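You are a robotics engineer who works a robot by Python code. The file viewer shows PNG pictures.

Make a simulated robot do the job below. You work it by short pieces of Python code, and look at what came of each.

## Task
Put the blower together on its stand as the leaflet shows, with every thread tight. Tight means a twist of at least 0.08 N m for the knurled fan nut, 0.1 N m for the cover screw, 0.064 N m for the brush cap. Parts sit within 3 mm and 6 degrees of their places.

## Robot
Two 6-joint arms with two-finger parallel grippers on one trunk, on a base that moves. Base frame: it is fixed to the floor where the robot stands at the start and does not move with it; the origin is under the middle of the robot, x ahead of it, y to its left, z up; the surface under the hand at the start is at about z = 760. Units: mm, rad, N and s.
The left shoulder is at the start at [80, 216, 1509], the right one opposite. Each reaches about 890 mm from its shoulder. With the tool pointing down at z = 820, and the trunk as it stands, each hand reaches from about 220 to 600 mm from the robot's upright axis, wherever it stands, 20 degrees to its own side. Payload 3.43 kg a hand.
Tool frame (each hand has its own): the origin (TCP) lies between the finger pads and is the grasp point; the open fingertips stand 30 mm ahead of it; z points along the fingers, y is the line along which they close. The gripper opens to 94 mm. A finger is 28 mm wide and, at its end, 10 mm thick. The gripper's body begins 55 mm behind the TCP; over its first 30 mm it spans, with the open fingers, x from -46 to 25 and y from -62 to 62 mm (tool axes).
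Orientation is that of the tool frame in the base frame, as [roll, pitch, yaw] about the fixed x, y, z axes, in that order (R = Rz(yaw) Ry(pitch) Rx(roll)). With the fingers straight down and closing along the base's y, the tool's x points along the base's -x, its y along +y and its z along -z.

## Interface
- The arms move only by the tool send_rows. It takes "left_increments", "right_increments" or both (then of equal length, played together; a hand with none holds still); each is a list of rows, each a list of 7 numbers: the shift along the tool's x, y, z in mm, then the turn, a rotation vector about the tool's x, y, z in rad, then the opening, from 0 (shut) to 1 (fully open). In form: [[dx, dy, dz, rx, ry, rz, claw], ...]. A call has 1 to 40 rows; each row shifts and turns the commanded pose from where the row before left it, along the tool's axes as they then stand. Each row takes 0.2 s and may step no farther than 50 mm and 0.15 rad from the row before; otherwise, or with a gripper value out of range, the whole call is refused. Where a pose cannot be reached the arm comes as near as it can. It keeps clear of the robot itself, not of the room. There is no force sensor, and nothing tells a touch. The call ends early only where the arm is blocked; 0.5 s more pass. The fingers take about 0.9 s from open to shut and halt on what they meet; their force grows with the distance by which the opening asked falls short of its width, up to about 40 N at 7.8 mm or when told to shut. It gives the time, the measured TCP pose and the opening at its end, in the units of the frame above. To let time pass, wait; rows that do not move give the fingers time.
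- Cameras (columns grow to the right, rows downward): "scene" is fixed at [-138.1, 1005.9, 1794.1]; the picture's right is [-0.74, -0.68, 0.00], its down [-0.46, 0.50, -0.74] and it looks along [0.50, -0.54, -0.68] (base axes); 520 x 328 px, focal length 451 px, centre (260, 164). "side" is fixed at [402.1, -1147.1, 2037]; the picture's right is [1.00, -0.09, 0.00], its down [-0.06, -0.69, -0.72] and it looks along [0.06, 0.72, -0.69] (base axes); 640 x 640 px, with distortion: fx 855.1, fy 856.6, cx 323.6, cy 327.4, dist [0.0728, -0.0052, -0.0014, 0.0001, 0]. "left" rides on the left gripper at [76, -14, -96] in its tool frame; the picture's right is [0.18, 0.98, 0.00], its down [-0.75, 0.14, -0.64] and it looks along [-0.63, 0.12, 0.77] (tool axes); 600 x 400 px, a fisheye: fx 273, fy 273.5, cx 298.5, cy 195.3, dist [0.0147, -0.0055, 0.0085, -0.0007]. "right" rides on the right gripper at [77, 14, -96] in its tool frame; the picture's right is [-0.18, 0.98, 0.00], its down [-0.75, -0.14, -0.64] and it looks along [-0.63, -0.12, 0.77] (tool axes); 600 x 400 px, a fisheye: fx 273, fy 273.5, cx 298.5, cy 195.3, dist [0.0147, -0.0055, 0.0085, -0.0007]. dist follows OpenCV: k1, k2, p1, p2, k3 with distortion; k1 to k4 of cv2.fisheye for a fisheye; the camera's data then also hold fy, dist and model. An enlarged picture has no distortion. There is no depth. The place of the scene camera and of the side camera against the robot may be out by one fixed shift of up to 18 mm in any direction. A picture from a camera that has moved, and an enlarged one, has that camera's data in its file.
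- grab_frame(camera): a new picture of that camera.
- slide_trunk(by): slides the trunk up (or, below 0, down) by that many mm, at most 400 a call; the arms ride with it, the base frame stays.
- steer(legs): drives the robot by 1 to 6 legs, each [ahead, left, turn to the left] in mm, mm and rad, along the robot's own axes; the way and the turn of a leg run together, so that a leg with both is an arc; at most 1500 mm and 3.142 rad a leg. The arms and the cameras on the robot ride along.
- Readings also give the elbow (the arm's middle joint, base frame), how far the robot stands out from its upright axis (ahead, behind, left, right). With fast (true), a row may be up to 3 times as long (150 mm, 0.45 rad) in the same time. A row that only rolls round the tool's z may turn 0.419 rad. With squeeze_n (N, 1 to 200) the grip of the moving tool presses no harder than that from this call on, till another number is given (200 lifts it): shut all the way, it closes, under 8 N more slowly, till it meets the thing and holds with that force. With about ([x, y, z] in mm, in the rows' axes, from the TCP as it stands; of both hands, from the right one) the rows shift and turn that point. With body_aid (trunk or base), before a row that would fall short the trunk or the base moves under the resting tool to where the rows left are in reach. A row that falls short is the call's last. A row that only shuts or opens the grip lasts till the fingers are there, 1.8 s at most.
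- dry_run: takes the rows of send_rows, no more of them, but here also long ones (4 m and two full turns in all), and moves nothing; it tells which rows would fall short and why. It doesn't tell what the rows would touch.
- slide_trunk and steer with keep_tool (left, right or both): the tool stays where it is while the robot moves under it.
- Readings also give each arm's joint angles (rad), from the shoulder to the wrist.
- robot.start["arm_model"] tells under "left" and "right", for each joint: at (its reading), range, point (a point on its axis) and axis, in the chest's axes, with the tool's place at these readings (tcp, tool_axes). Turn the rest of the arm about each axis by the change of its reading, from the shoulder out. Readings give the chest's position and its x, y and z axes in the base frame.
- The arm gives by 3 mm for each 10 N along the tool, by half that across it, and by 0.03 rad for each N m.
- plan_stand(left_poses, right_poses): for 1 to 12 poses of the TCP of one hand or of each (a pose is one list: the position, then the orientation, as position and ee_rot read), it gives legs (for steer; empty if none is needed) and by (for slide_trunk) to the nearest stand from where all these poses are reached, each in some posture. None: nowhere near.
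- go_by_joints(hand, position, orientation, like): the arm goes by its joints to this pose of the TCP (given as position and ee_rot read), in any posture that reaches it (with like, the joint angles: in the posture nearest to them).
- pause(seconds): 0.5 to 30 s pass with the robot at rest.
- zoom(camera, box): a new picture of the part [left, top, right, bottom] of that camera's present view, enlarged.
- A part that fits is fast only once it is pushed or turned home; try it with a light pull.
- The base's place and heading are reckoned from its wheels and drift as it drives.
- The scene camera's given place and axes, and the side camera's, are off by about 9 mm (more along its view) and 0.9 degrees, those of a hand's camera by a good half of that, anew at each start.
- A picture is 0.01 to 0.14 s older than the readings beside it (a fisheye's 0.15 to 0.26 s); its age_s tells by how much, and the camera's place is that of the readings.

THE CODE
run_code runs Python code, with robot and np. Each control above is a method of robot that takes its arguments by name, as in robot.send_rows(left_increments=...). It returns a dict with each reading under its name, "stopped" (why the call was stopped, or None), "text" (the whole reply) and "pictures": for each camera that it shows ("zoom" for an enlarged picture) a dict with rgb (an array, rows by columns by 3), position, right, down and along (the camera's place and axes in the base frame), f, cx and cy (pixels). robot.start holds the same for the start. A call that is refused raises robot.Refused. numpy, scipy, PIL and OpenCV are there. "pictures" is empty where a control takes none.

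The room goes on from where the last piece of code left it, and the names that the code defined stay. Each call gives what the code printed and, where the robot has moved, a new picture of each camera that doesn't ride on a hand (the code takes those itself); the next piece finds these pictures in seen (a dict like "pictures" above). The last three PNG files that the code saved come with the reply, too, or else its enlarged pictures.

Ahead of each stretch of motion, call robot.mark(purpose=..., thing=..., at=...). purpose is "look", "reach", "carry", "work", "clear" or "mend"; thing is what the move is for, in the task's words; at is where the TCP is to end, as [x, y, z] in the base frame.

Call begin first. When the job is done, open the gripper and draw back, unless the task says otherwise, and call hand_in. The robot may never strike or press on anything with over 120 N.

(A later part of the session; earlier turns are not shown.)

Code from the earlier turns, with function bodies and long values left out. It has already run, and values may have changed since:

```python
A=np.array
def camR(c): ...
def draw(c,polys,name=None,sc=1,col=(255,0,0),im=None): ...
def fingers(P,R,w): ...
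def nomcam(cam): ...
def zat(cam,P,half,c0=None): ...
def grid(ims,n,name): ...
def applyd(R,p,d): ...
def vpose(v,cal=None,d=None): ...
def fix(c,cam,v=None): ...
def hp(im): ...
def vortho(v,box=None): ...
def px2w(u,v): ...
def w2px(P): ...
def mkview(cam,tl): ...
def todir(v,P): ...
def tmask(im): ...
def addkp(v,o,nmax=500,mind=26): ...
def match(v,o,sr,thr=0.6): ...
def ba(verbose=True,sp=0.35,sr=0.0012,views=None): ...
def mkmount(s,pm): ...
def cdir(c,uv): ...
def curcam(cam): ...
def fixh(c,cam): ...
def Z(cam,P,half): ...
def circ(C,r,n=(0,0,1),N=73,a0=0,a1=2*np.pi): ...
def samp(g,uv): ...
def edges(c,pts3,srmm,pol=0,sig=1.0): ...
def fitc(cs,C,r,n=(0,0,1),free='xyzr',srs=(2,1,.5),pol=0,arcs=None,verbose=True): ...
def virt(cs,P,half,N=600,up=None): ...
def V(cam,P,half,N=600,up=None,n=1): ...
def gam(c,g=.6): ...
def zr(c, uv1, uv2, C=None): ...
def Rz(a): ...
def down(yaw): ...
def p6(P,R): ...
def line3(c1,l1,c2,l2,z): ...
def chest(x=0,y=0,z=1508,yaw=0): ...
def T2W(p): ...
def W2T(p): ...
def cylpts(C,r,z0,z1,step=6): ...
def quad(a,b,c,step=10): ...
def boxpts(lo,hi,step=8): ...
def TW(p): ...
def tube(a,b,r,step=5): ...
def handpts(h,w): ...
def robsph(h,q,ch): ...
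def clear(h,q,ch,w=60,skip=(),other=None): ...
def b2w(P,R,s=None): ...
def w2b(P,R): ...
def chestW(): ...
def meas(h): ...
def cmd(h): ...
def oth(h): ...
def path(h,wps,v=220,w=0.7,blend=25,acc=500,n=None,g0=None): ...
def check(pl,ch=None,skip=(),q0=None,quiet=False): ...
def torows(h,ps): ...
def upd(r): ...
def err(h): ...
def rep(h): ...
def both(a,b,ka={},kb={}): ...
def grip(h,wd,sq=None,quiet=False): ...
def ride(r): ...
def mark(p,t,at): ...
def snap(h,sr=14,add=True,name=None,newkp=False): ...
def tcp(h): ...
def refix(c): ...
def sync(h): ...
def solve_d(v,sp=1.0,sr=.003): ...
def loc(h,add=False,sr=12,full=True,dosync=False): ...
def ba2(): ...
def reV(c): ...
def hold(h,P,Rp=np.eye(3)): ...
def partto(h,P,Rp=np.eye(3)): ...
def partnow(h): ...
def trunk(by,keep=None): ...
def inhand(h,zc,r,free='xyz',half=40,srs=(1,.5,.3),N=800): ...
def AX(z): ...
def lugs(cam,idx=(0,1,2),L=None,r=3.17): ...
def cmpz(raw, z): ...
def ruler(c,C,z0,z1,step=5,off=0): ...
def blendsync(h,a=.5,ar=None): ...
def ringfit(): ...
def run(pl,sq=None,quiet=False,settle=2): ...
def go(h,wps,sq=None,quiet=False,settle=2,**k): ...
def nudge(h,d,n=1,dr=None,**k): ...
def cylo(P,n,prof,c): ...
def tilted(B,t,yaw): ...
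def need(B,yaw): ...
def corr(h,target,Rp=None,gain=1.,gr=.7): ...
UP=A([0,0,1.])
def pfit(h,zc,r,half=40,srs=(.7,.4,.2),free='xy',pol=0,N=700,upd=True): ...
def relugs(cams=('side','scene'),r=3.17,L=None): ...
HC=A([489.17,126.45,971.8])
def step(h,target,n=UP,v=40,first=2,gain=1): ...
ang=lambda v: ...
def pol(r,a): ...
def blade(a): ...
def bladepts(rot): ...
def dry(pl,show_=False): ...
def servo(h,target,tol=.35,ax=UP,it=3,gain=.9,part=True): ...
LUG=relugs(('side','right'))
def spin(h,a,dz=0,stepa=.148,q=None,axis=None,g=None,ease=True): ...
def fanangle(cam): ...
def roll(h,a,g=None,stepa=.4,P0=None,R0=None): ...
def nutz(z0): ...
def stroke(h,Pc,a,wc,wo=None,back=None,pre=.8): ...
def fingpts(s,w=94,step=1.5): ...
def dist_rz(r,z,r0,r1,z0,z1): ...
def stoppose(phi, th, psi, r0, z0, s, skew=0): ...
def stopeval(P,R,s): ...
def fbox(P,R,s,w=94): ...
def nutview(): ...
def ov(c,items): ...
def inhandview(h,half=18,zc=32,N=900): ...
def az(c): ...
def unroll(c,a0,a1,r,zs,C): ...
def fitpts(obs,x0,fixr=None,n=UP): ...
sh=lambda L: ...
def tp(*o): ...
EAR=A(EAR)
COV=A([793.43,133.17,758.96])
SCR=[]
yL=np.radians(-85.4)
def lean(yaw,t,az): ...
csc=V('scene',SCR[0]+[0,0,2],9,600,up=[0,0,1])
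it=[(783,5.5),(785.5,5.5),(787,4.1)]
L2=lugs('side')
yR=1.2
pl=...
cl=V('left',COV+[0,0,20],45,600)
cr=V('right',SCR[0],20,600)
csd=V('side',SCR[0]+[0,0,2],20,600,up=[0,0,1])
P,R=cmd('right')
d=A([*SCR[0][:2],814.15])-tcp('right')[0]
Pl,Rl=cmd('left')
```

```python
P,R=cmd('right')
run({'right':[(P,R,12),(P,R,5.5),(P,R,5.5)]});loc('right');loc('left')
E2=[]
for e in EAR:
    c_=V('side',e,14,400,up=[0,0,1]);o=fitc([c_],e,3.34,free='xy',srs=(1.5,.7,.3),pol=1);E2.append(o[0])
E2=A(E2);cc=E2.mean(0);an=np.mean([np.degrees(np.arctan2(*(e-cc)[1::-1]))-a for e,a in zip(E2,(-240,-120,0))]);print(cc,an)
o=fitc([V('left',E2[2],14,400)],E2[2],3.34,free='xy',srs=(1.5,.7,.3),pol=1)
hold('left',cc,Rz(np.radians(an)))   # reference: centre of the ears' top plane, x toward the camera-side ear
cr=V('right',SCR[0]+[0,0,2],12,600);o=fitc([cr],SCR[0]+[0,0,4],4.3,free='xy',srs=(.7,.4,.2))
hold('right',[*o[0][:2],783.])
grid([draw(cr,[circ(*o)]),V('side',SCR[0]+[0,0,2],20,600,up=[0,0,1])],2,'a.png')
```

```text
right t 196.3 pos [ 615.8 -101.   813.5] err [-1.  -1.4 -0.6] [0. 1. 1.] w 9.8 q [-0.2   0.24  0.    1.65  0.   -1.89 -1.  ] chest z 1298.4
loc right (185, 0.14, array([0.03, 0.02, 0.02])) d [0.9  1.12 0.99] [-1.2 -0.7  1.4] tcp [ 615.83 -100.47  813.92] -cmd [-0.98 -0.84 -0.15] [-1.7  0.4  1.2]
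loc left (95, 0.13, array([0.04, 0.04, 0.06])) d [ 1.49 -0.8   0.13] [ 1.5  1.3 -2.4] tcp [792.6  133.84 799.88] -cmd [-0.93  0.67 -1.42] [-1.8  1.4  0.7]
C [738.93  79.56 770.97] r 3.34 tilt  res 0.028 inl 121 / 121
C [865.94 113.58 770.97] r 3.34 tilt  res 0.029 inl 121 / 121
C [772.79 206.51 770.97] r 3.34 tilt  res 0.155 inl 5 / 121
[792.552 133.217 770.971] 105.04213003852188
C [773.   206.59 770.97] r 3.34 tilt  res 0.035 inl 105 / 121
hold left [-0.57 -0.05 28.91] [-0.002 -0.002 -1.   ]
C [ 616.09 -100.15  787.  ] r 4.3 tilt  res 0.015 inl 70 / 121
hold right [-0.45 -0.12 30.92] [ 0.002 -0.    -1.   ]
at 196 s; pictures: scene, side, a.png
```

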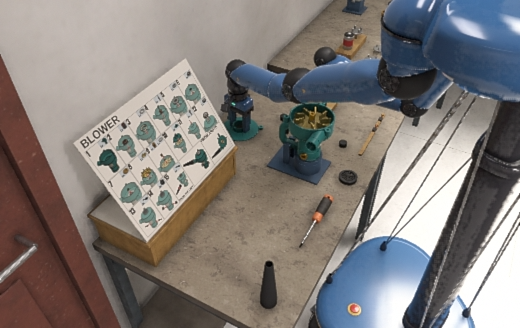

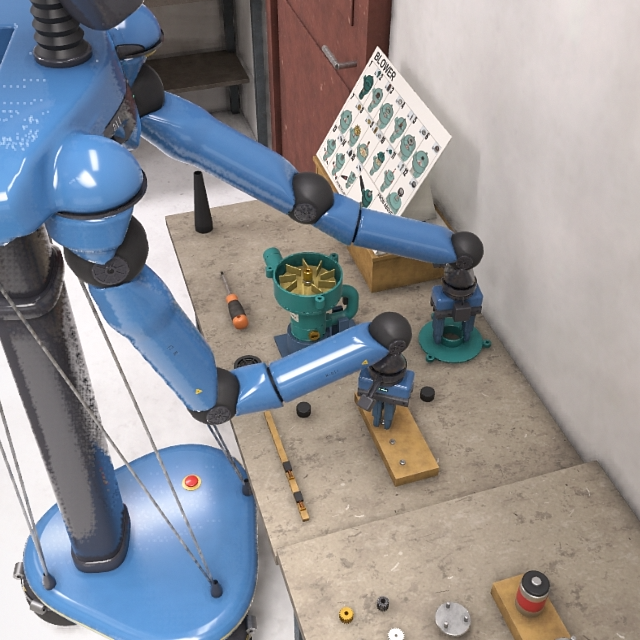

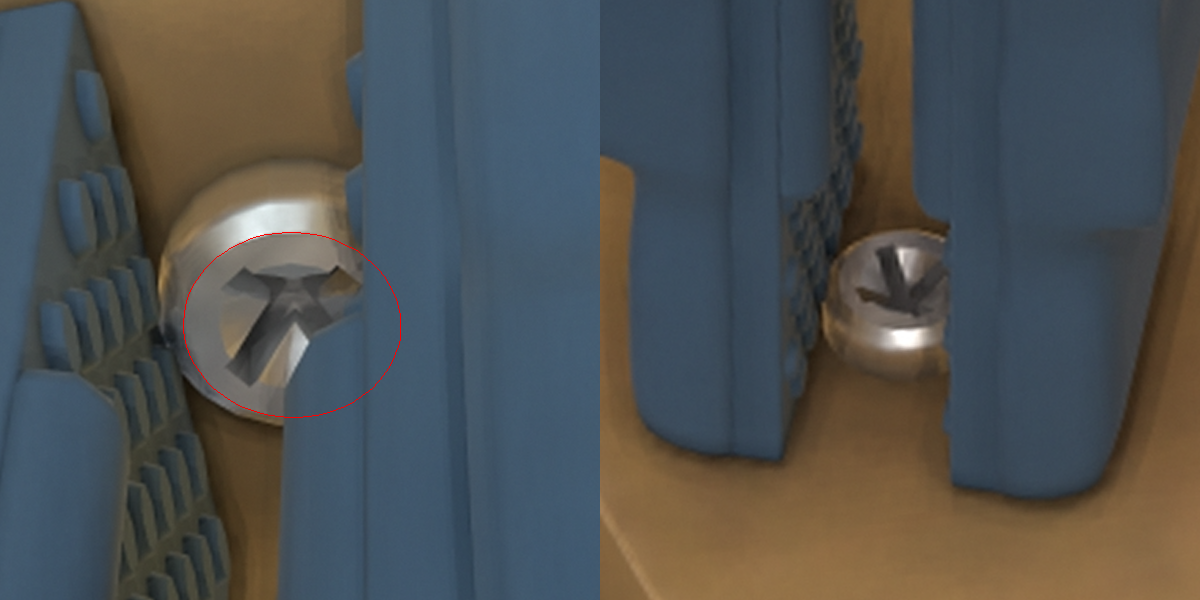

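```python
blendsync('right',.6,.5)
mark('carry','cover',[HC[0],HC[1],1008.7])
Pl,Rl=cmd('left');P,R=cmd('right')
pl=both([(Pl+[0,0,24],None,None)],[(P+[0,0,20],None,None)],ka=dict(v=50,blend=1),kb=dict(v=40,blend=1))
run(pl);loc('right');loc('left')
p,_=partnow('right')
grid([V('right',p-[0,0,6],16,600),V('side',p-[0,0,6],16,600,up=[0,0,1]),V('side',partnow('left')[0],95,600,up=[0,0,1])],3,'a.png')
```

```text
left t 197.4 pos [793.  132.8 823.4] err [-0.5 -0.3 -1.9] [-5.  1. -0.] w 51.3 q [-0.18  0.86  0.    0.65  0.   -1.5  -1.31] chest z 1298.4
right t 197.4 pos [ 617.3 -100.9  832.4] err [ 1.1 -0.8 -1.6] [1. 0. 1.] w 9.8 q [-0.2   0.25  0.    1.7   0.   -1.94 -1.  ] chest z 1298.4
loc right (185, 0.15, array([0.03, 0.03, 0.02])) d [-0.38  0.86 -0.06] [-0.4 -2.2  1.2] tcp [616.17 -99.82 832.84] -cmd [-0.04  0.32 -1.13] [-0.  -0.8  0.9]
loc left (123, 0.16, array([0.04, 0.04, 0.07])) d [0.27 0.34 0.35] [ 3.5 -0.5  0.3] tcp [793.03 133.71 825.23] -cmd [-0.5   0.54 -0.07] [-2.2  1.2  0.9]
at 197 s; pictures: scene, side, a.png
```

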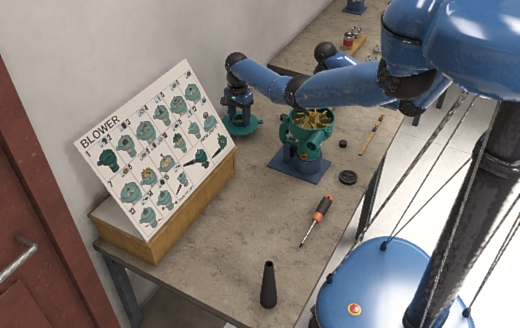

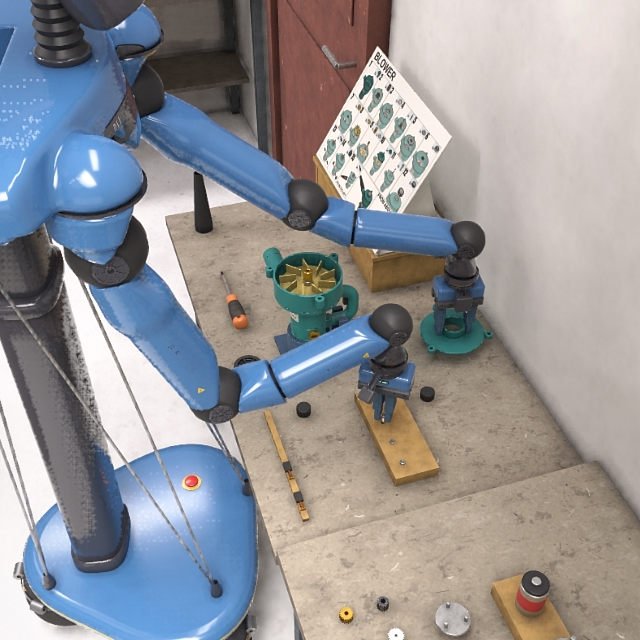

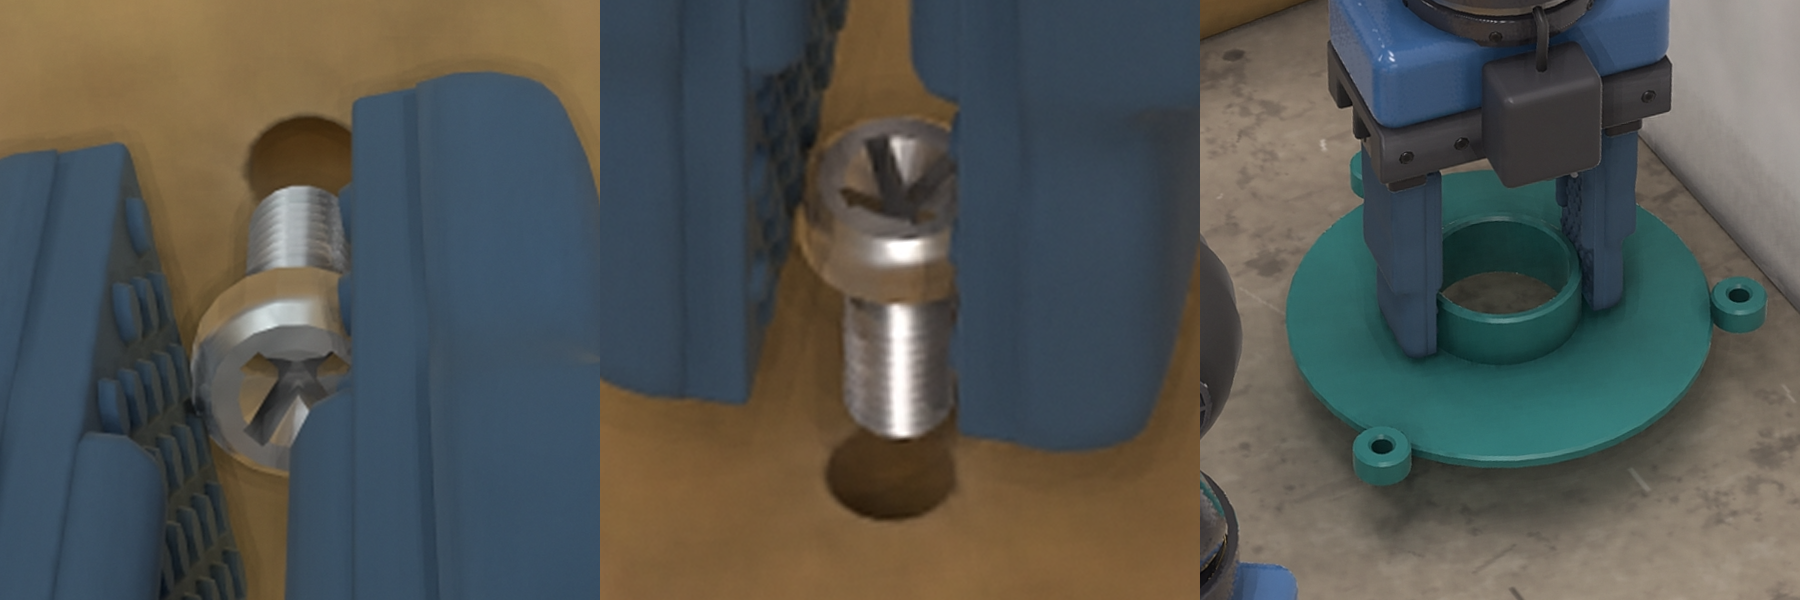

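```python
trunk(210)
loc('right');loc('left')
p,_=partnow('right')
c3=[V('right',p-[0,0,4],14,600),V('side',p-[0,0,4],14,600,up=[0,0,1]),V('scene',p-[0,0,4],14,600,up=[0,0,1])]
def screwm(p,n,c,L=14):
    return [circ(p,5.5,n),circ(p+2.8*n,5.5,n),circ(p+4*n,4.3,n),circ(p-(L-.7)*n,3,n)]+cylo(p,n,[(-L,0,3)],c)
grid([draw(c,screwm(p,UP,c)) for c in c3],3,'a.png')
```

```text
left t 200.6 pos [ 794.   132.8 1034.6] err [ 0.5 -0.3  1.6] [-5. -1. -0.] w 51.3 q [-0.18  0.86  0.    0.64  0.   -1.5  -1.31] chest z 1506.1
right t 200.6 pos [ 615.6 -100.2 1040.9] err [-0.6 -0.1 -0.8] [1. 0. 1.] w 9.8 q [-0.2   0.25  0.    1.7   0.   -1.95 -1.  ] chest z 1506.1
loc right (349, 0.09, array([0.04, 0.04, 0.02])) d [ 0.71 -1.64 -1.49] [ 2.   1.1 -0.1] tcp [ 616.1  -100.51 1041.91] -cmd [-0.12 -0.37  0.23] [ 0.6 -0.1  1.2]
loc left (181, 0.1, array([0.05, 0.05, 0.08])) d [-0.8  -0.47  0.59] [-2.  -1.7  0.3] tcp [ 792.43  134.03 1034.58] -cmd [-1.1   0.86  1.58] [-3.3 -1.3  1.5]
at 201 s; pictures: scene, side, a.png
```

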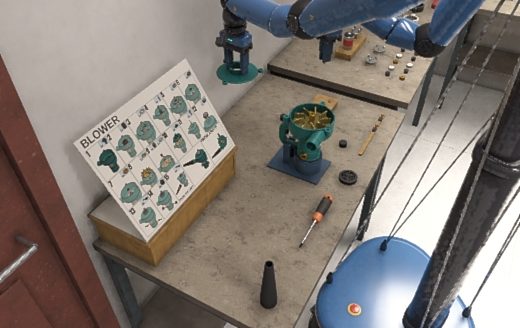

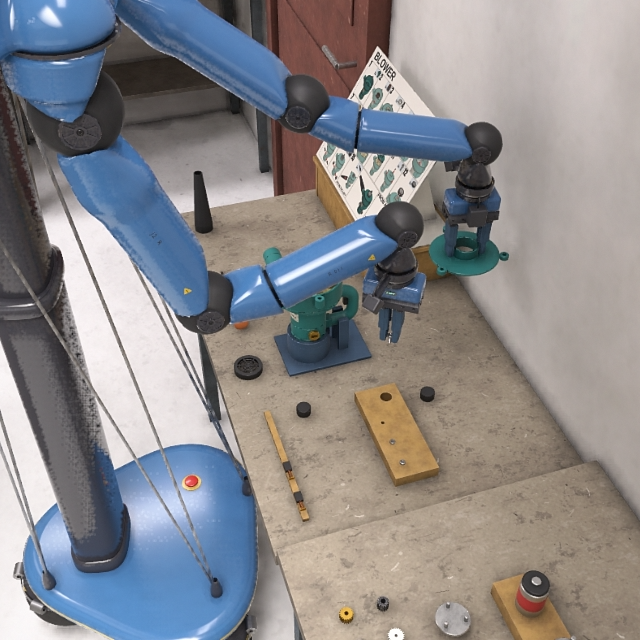

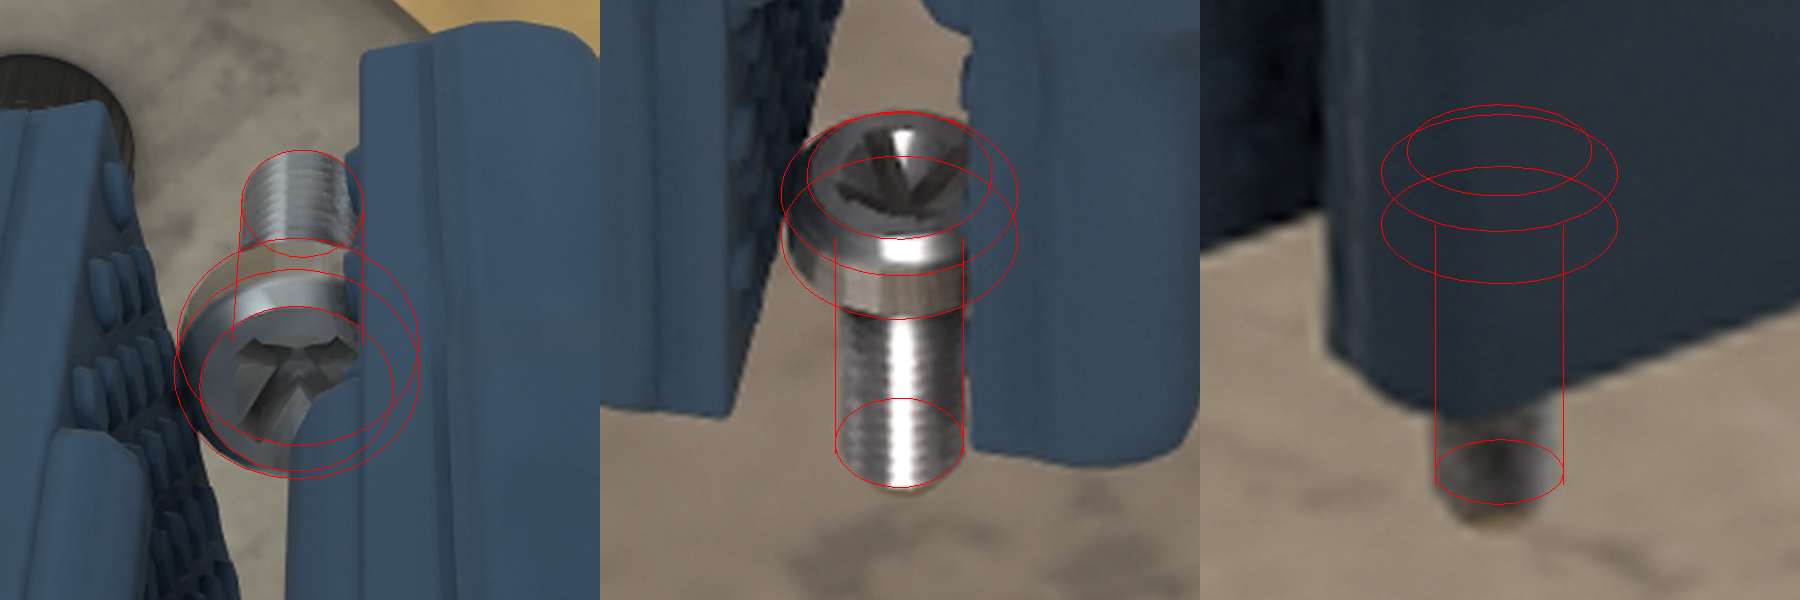

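```python
LUG=relugs(('side','scene')) if False else LUG
Lnow=A([[544.3,178.4,970.83],[506.5,52.5,970.83],[416.4,148.1,970.83]])*0+LUG
o=lugs('scene');Lnow=LUG.copy();Lnow[:,:2]+=(o+L2)/2
cH=Lnow.mean(0);aH=np.mean([np.degrees(np.arctan2(*(l-cH)[1::-1]))-a for l,a in zip(Lnow,(30,-90,150))]);print(cH,aH)
RC=Rz(np.radians(aH+150))
P1,R1=partto('left',[cH[0],cH[1],1005],RC);P2,_=partto('left',[cH[0],cH[1],988],RC)
pl=both([(P1,R1,None),(P2,None,None)],[([570,-45,1030],down(1.9),None)],ka=dict(v=190,blend=10),kb=dict(v=120))
check(pl);print([(p.round(0).tolist()) for p,r,g in pl['left']])
run(pl);loc('left');loc('right')
print(partnow('left')[0])
```

```text
lugs scene [[0.15, 0.06], [-0.09, -0.15], [-0.04, 0.61]]
[489.053 126.518 970.829] 13.144587845395462
left rows 11 ikerr (0.0, 10) margin (0.02, 5) dq 0.23 q [-0.37 -0.07  0.    2.01  0.   -1.94 -0.11] {'housing': (31, 10), 'wall': (43, 0), 'shaft': (21, 10)}
right rows 11 ikerr (0.0, 10) margin (0.06, 5) dq 0.06 q [-0.36  0.16  0.    1.78 -0.   -1.94 -1.54] {}
[[785.0, 133.0, 1033.0], [758.0, 132.0, 1033.0], [722.0, 132.0, 1033.0], [686.0, 131.0, 1033.0], [650.0, 130.0, 1033.0], [615.0, 129.0, 1034.0], [579.0, 129.0, 1034.0], [543.0, 128.0, 1034.0], [507.0, 127.0, 1034.0], [489.0, 127.0, 1026.0], [489.0, 127.0, 1017.0]]
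left t 203.6 pos [ 487.4  125.1 1018.8] err [-1.1 -1.8  1.9] [1. 0. 2.] w 51.3 q [-0.37 -0.08  0.    2.01  0.   -1.94 -0.1 ] chest z 1508.3
right t 203.6 pos [ 571.3  -44.4 1030.7] err [1.3 0.6 0.7] [ 0. -1.  0.] w 9.8 q [-0.36  0.16  0.    1.78  0.   -1.94 -1.54] chest z 1508.3
loc left (230, 0.11, array([0.04, 0.04, 0.02])) d [-0.66 -0.44  0.03] [-0.2 -0.2  0.5] tcp [ 487.88  125.88 1018.27] -cmd [-0.66 -1.    1.36] [0.4 0.5 1.1]
loc right (328, 0.1, array([0.05, 0.04, 0.03])) d [ 0.35 -1.12 -0.54] [-0.2 -0.   1.9] tcp [ 571.02  -45.87 1030.18] -cmd [ 1.02 -0.87  0.18] [ 0.2 -1.7 -0.2]
[488.374 125.525 989.363]
at 204 s; pictures: scene, side, 1132_zoom.png, 1133_zoom.png, 1134_zoom.png
```

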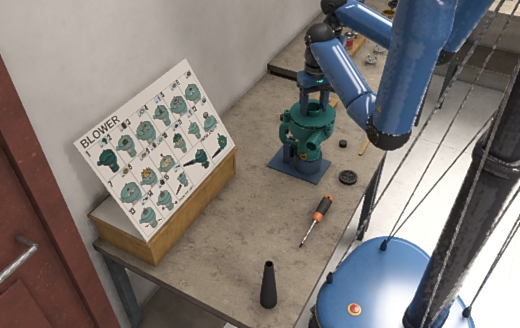

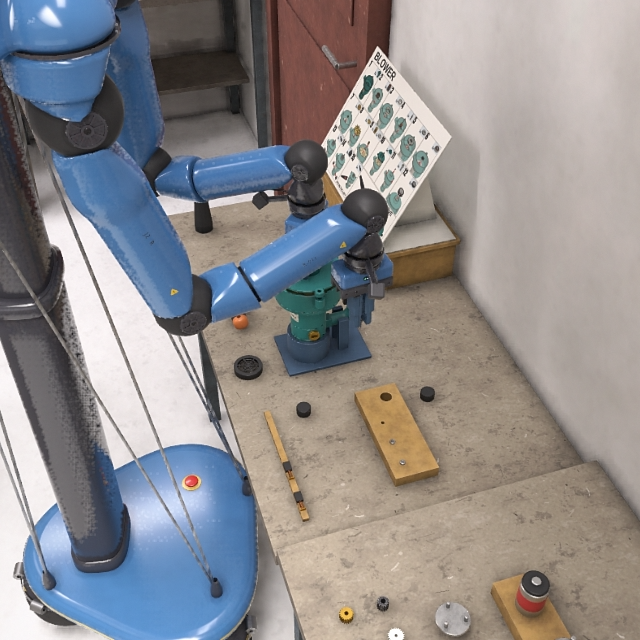

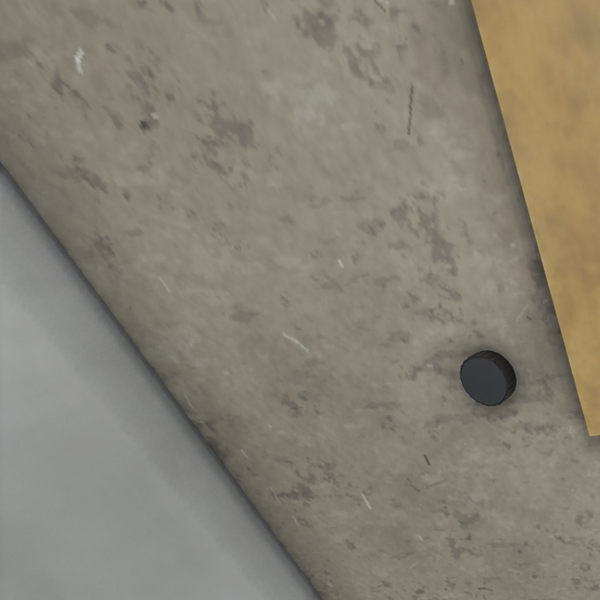

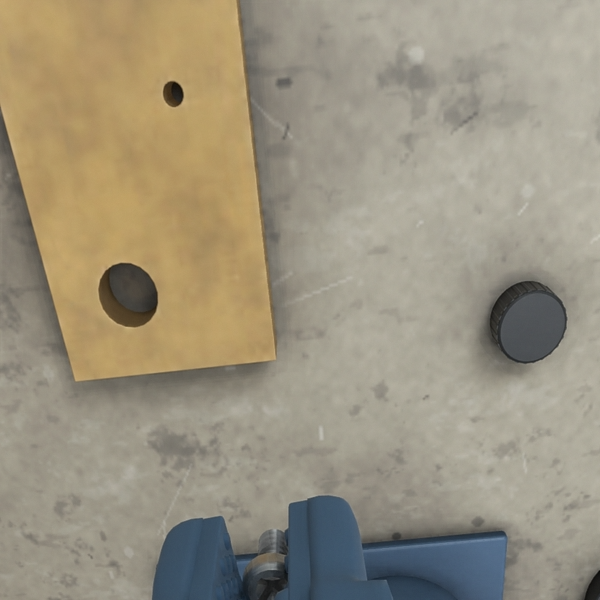

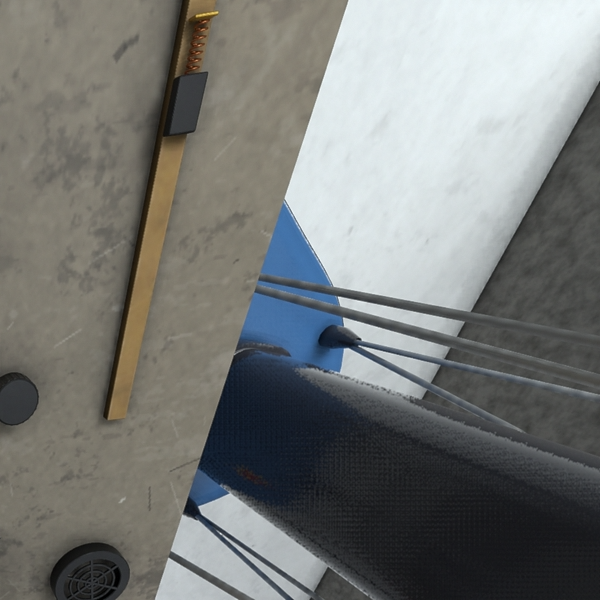

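```python
def ears_pred():
    P,R=partnow('left');return A([P+R@pol(75.94,a) for a in(-120,120,0)])
def earfit(cams,E=None,N=450,half=16,free='xy'):
    E=ears_pred() if E is None else E;ims=[];out=[]
    for i,cl_ in enumerate(cams):
        cs_=[V(c,E[i]-[0,0,4],half,N,up=None if c=='left' else [0,0,1]) for c in cl_]
        o=fitc(cs_,E[i],3.34,free='xyz' if len(cs_)>1 else free,srs=(1,.5,.3),pol=1,verbose=False);print(i,cl_,'ear-pred',(o[0]-E[i]).round(2),'ear-lug',(o[0]-Lnow[i]).round(2));out.append(o[0])
        ims+=[draw(gam(c,.8),[circ(*o),circ(Lnow[i],3.17),circ(Lnow[i],8)]) for c in cs_]
    return A(out),ims
E,ims=earfit([('scene',),('side','right'),('left','scene')])
ims.append(gam(V('right',[*HC[:2],975],90,450,up=[0,0,1]),.8))
grid(ims,3,'a.png')
```

```text
0 ('scene',) ear-pred [0.12 0.47 0.  ] ear-lug [-0.6  -0.48 18.53]
1 ('side', 'right') ear-pred [ 0.02  1.45 -0.83] ear-lug [-0.61  0.53 17.79]
2 ('left', 'scene') ear-pred [ 0.97 -0.79 -1.03] ear-lug [ 0.28 -1.9  17.42]
at 204 s; pictures: a.png
```

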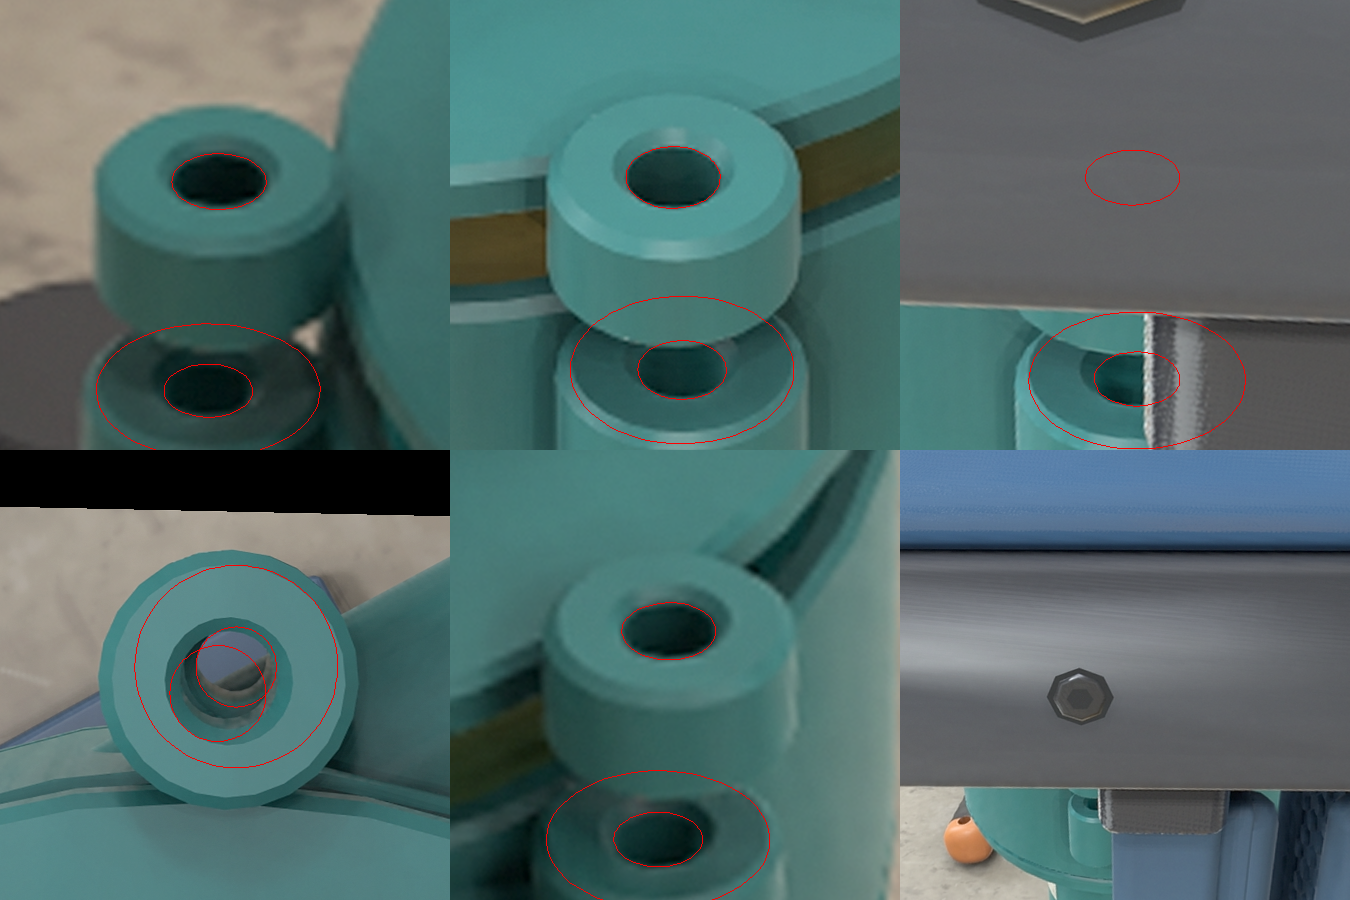

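```python
E,ims=earfit([('scene',),('side',),('scene',)])
Ep=ears_pred()
c=V('left',Ep[2],14,450);o=fitc([c],Ep[2]+[0,0,1.1],4.45,free='xyr',srs=(.8,.4,.2));print('left',(o[0]-Ep[2]).round(2));ims.append(draw(c,[circ(*o)]))
o=fitc([c],Ep[2]+[0,0,1.1],7.9,free='xyr',srs=(.8,.4,.2));print('left',(o[0]-Ep[2]).round(2));ims.append(draw(c,[circ(*o)]))
grid(ims,3,'a.png')
```

```text
0 ('scene',) ear-pred [0.13 0.45 0.  ] ear-lug [-0.59 -0.5  18.53]
1 ('side',) ear-pred [-0.06  0.5   0.  ] ear-lug [-0.68 -0.42 18.62]
2 ('scene',) ear-pred [0.26 0.33 0.  ] ear-lug [-0.43 -0.77 18.45]
C [415.8  147.59 990.51] r 4.37 tilt  res 0.014 inl 121 / 121
left [0.13 0.12 1.1 ]
C [415.8  147.59 990.51] r 7.95 tilt  res 0.016 inl 121 / 121
left [0.13 0.12 1.1 ]
at 204 s; pictures: a.png
```

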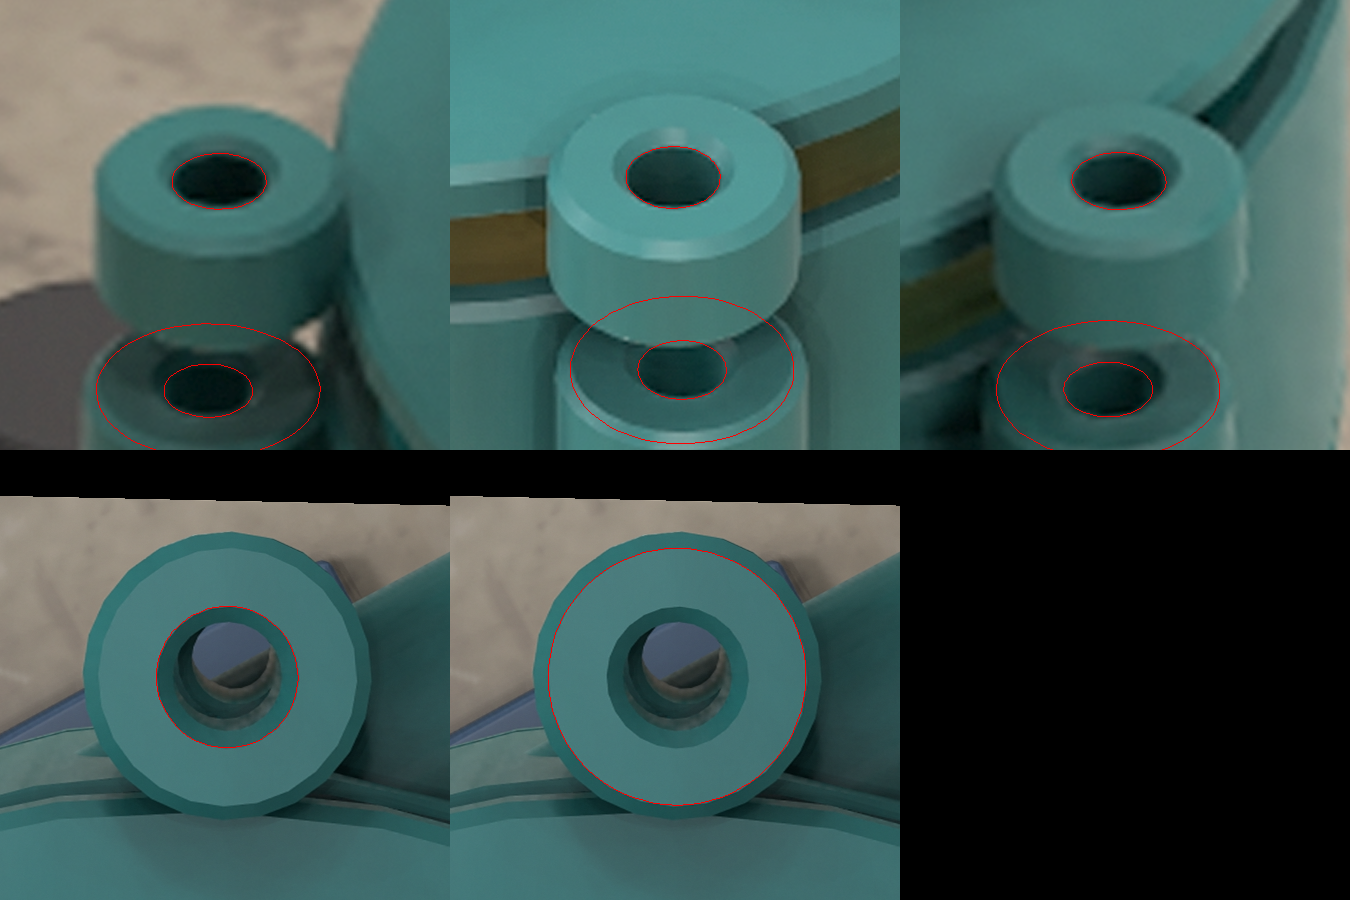

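```python
P,R=partnow('left');hold('left',P+[.12,.35,0],R)
step('left',[cH[0],cH[1],984.8],RC,v=25,first=1.5);loc('left')
E,ims=earfit([('scene',),('side',),('scene',)]);grid(ims,3,'a.png');print(partnow('left')[0]-cH)
```

```text
hold left [-0.52  0.31 28.91] [-0.002 -0.002 -1.   ]
left t 204.6 pos [ 489.9  126.  1013. ] err [ 0.8 -1.6  0.7] [1. 1. 0.] w 51.3 q [-0.37 -0.08  0.    2.    0.   -1.92 -0.1 ] chest z 1506.2
loc left (225, 0.09, array([0.04, 0.04, 0.02])) d [-1.48  0.2   0.91] [ 0.7 -0.3  0.3] tcp [ 488.34  126.82 1014.16] -cmd [-0.75 -0.72  1.81] [0.6 1.  1.4]
0 ('scene',) ear-pred [-0.02  0.24  0.  ] ear-lug [-0.15  0.55 14.41]
1 ('side',) ear-pred [ 0.25 -0.71  0.  ] ear-lug [ 0.17 -0.36 14.5 ]
2 ('scene',) ear-pred [0.28 0.03 0.  ] ear-lug [ 0.18  0.24 14.34]
[-0.1    0.292 14.419]
at 205 s; pictures: scene, side, a.png
```

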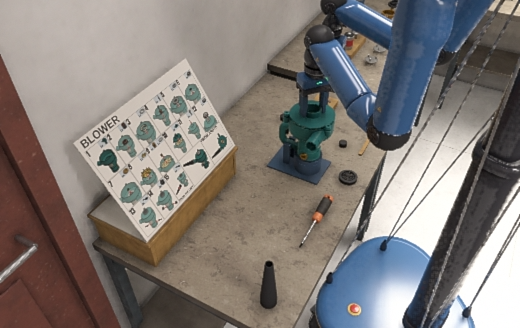

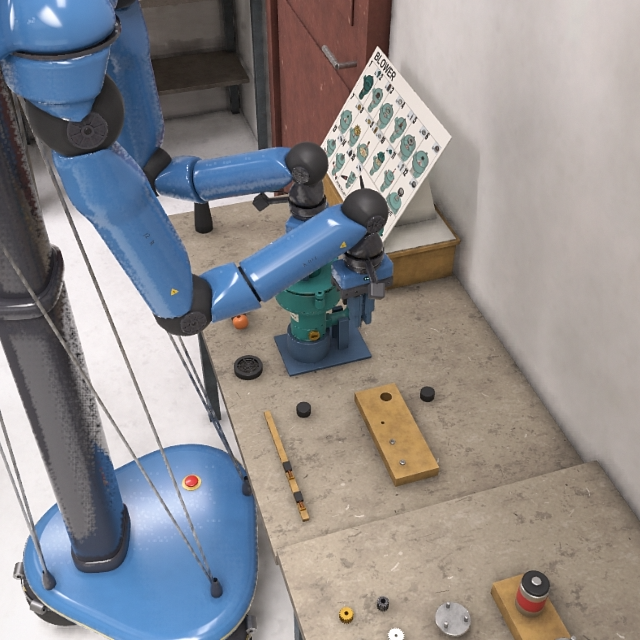

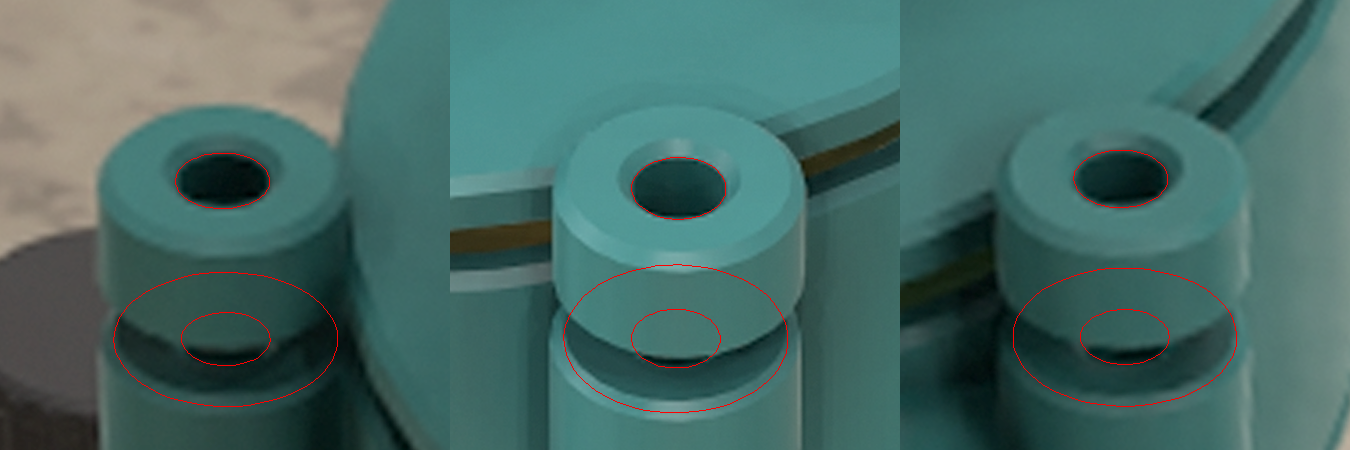

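```python
P,R=cmd('left');go('left',[(P+[0,-.1,-8.5],None,None)],v=15,blend=1);loc('left')
print(partnow('left')[0]-cH)
E,ims=earfit([('scene',),('side',),('scene',)],E=Lnow+[0,0,9.]);grid(ims,3,'a.png')
```

```text
left t 205.7 pos [ 489.6  126.3 1009.7] err [ 0.5 -1.2  5.9] [ 2. -2.  2.] w 51.3 q [-0.37 -0.08  0.    1.99  0.   -1.91 -0.1 ] chest z 1508.8
loc left (224, 0.11, array([0.05, 0.04, 0.02])) d [-1.5   0.03  0.95] [-0.9  0.8 -1.1] tcp [ 488.21  126.36 1009.72] -cmd [-0.88 -1.08  5.87] [ 1.1 -1.5  1.6]
[-0.164 -0.15   9.981]
0 ('scene',) ear-pred [ 0.96 -1.42  0.  ] ear-lug [ 0.96 -1.42  9.  ]
1 ('side',) ear-pred [0.14 0.85 0.  ] ear-lug [0.14 0.85 9.  ]
2 ('scene',) ear-pred [ 0.69 -1.34  0.  ] ear-lug [ 0.69 -1.34  9.  ]
at 206 s; pictures: scene, side, a.png
```

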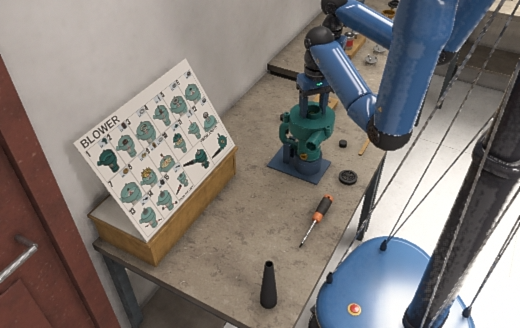

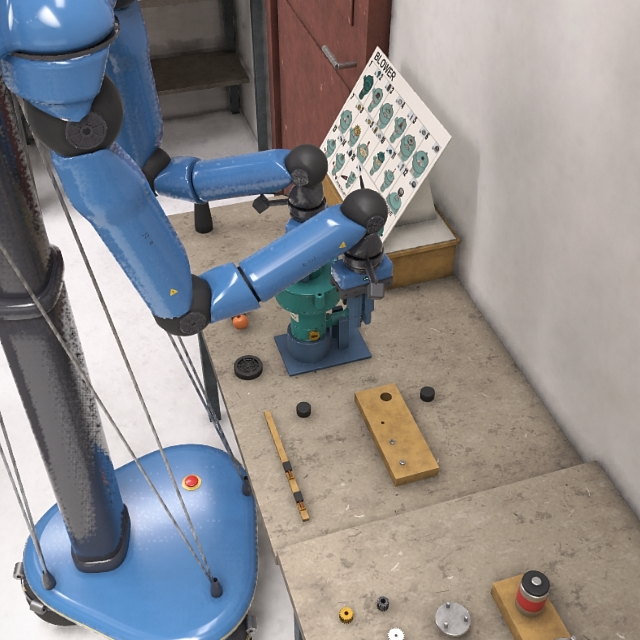

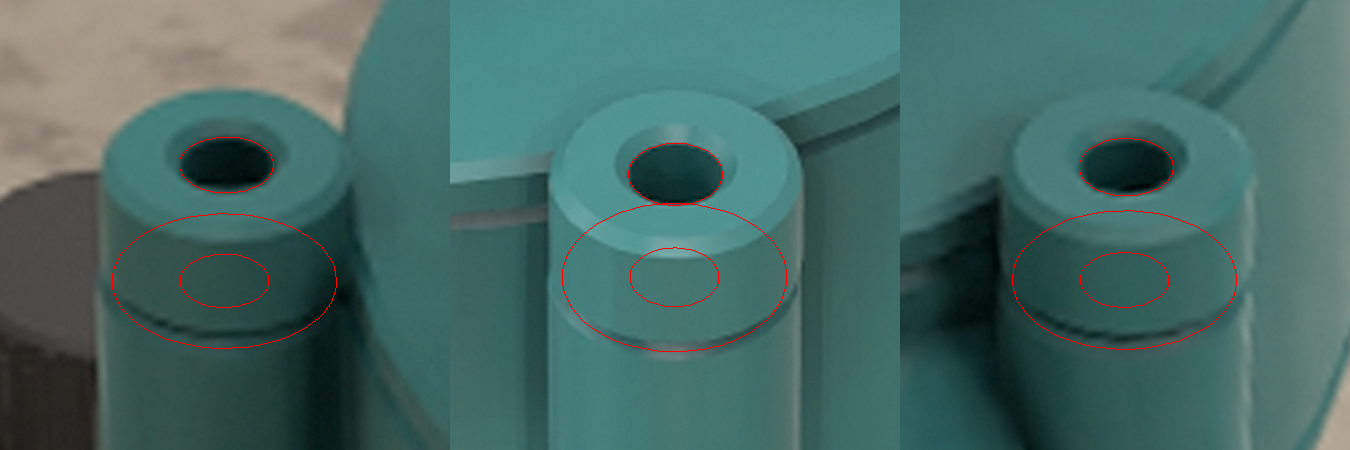

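```python
E,ims=earfit([('scene',),('side',),('scene',)],E=Lnow+[0,0,10.])
c=V('left',Lnow[2]+[0,0,8],7,700);o=fitc([c],Lnow[2]+[0,0,11.1],4.37,free='xy',srs=(.8,.4,.2));print('left',(o[0]-Lnow[2]).round(2))
im=draw(gam(c,.7),[circ(*o),circ(Lnow[2],3.17),circ([*Lnow[2][:2],950],3.17)])
grid([im,gam(V('side',[*HC[:2],965],90,700,up=[0,0,1]),.8)],2,'a.png')
```

```text
0 ('scene',) ear-pred [ 0.07 -0.33  0.  ] ear-lug [ 0.07 -0.33 10.  ]
1 ('side',) ear-pred [ 0.04 -0.3   0.  ] ear-lug [ 0.04 -0.3  10.  ]
2 ('scene',) ear-pred [ 0.04 -0.3   0.  ] ear-lug [ 0.04 -0.3  10.  ]
C [416.17 148.09 982.06] r 4.37 tilt  res 0.015 inl 121 / 121
left [-0.19 -0.48 11.1 ]
at 206 s; pictures: a.png
```

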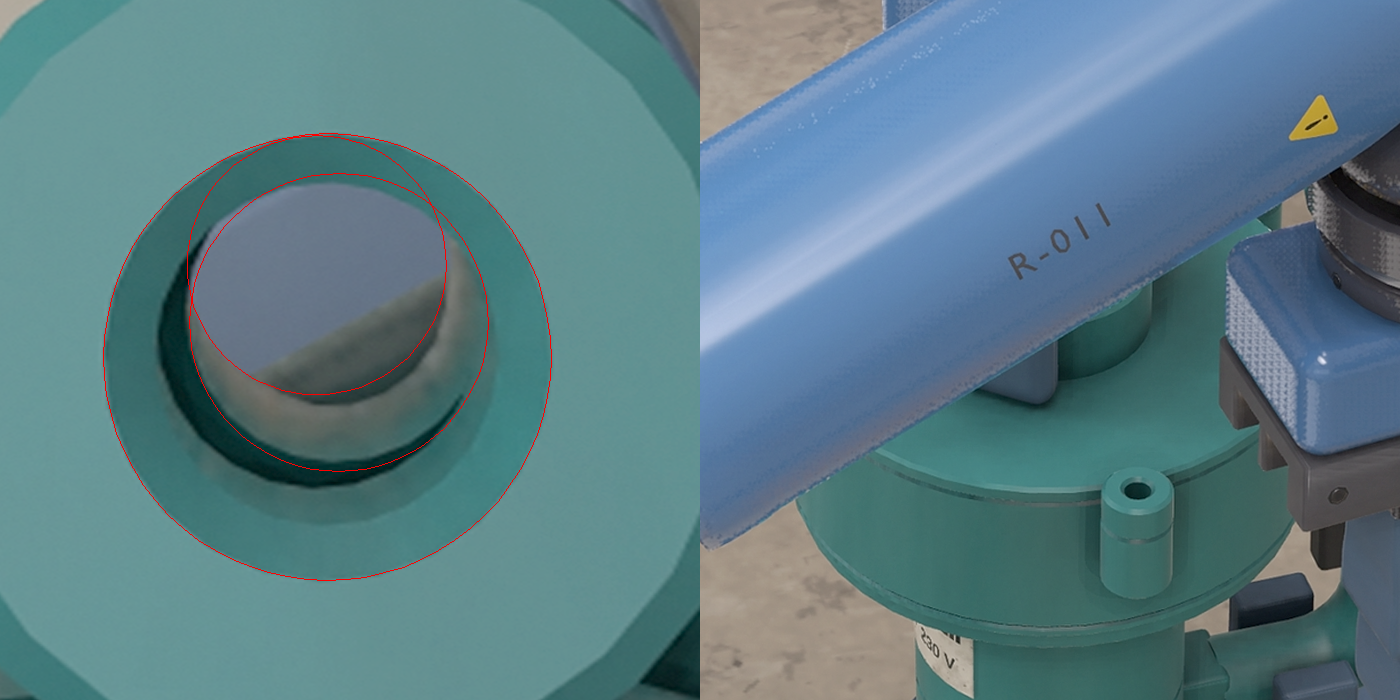

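```python
nudge('left',[.15,.55,4.0],n=2);loc('left');print(partnow('left')[0]-cH)
E,ims=earfit([('scene',),('side',),('scene',)],E=Lnow+[0,0,10.])
c=V('left',Lnow[2]+[0,0,8],7,700);o=fitc([c],Lnow[2]+[0,0,11.1],4.37,free='xy',srs=(.8,.4,.2));print('left',(o[0]-Lnow[2]).round(2))
im=draw(gam(c,.7),[circ(*o),circ(Lnow[2],3.17),circ([*Lnow[2][:2],950],3.17)])
grid([im,ims[1]],2,'a.png')
```

```text
left t 206.6 pos [ 489.5  126.7 1009.7] err [ 0.3 -1.3  1.9] [ 2. -2.  0.] w 51.3 q [-0.37 -0.08  0.    1.99  0.   -1.91 -0.1 ] chest z 1507.2
loc left (227, 0.1, array([0.05, 0.04, 0.02])) d [-1.35  0.06  0.97] [-1.4  1.1 -1.1] tcp [ 488.22  126.86 1009.72] -cmd [-1.02 -1.13  1.88] [ 0.8 -1.1  1. ]
[-0.158  0.333  9.984]
0 ('scene',) ear-pred [-0.02  0.08  0.  ] ear-lug [-0.02  0.08 10.  ]
1 ('side',) ear-pred [-0.15  0.17  0.  ] ear-lug [-0.15  0.17 10.  ]
2 ('scene',) ear-pred [-0.12  0.33  0.  ] ear-lug [-0.12  0.33 10.  ]
C [416.19 148.61 982.06] r 4.37 tilt  res 0.016 inl 121 / 121
left [-0.17  0.04 11.1 ]
at 207 s; pictures: scene, side, a.png
```

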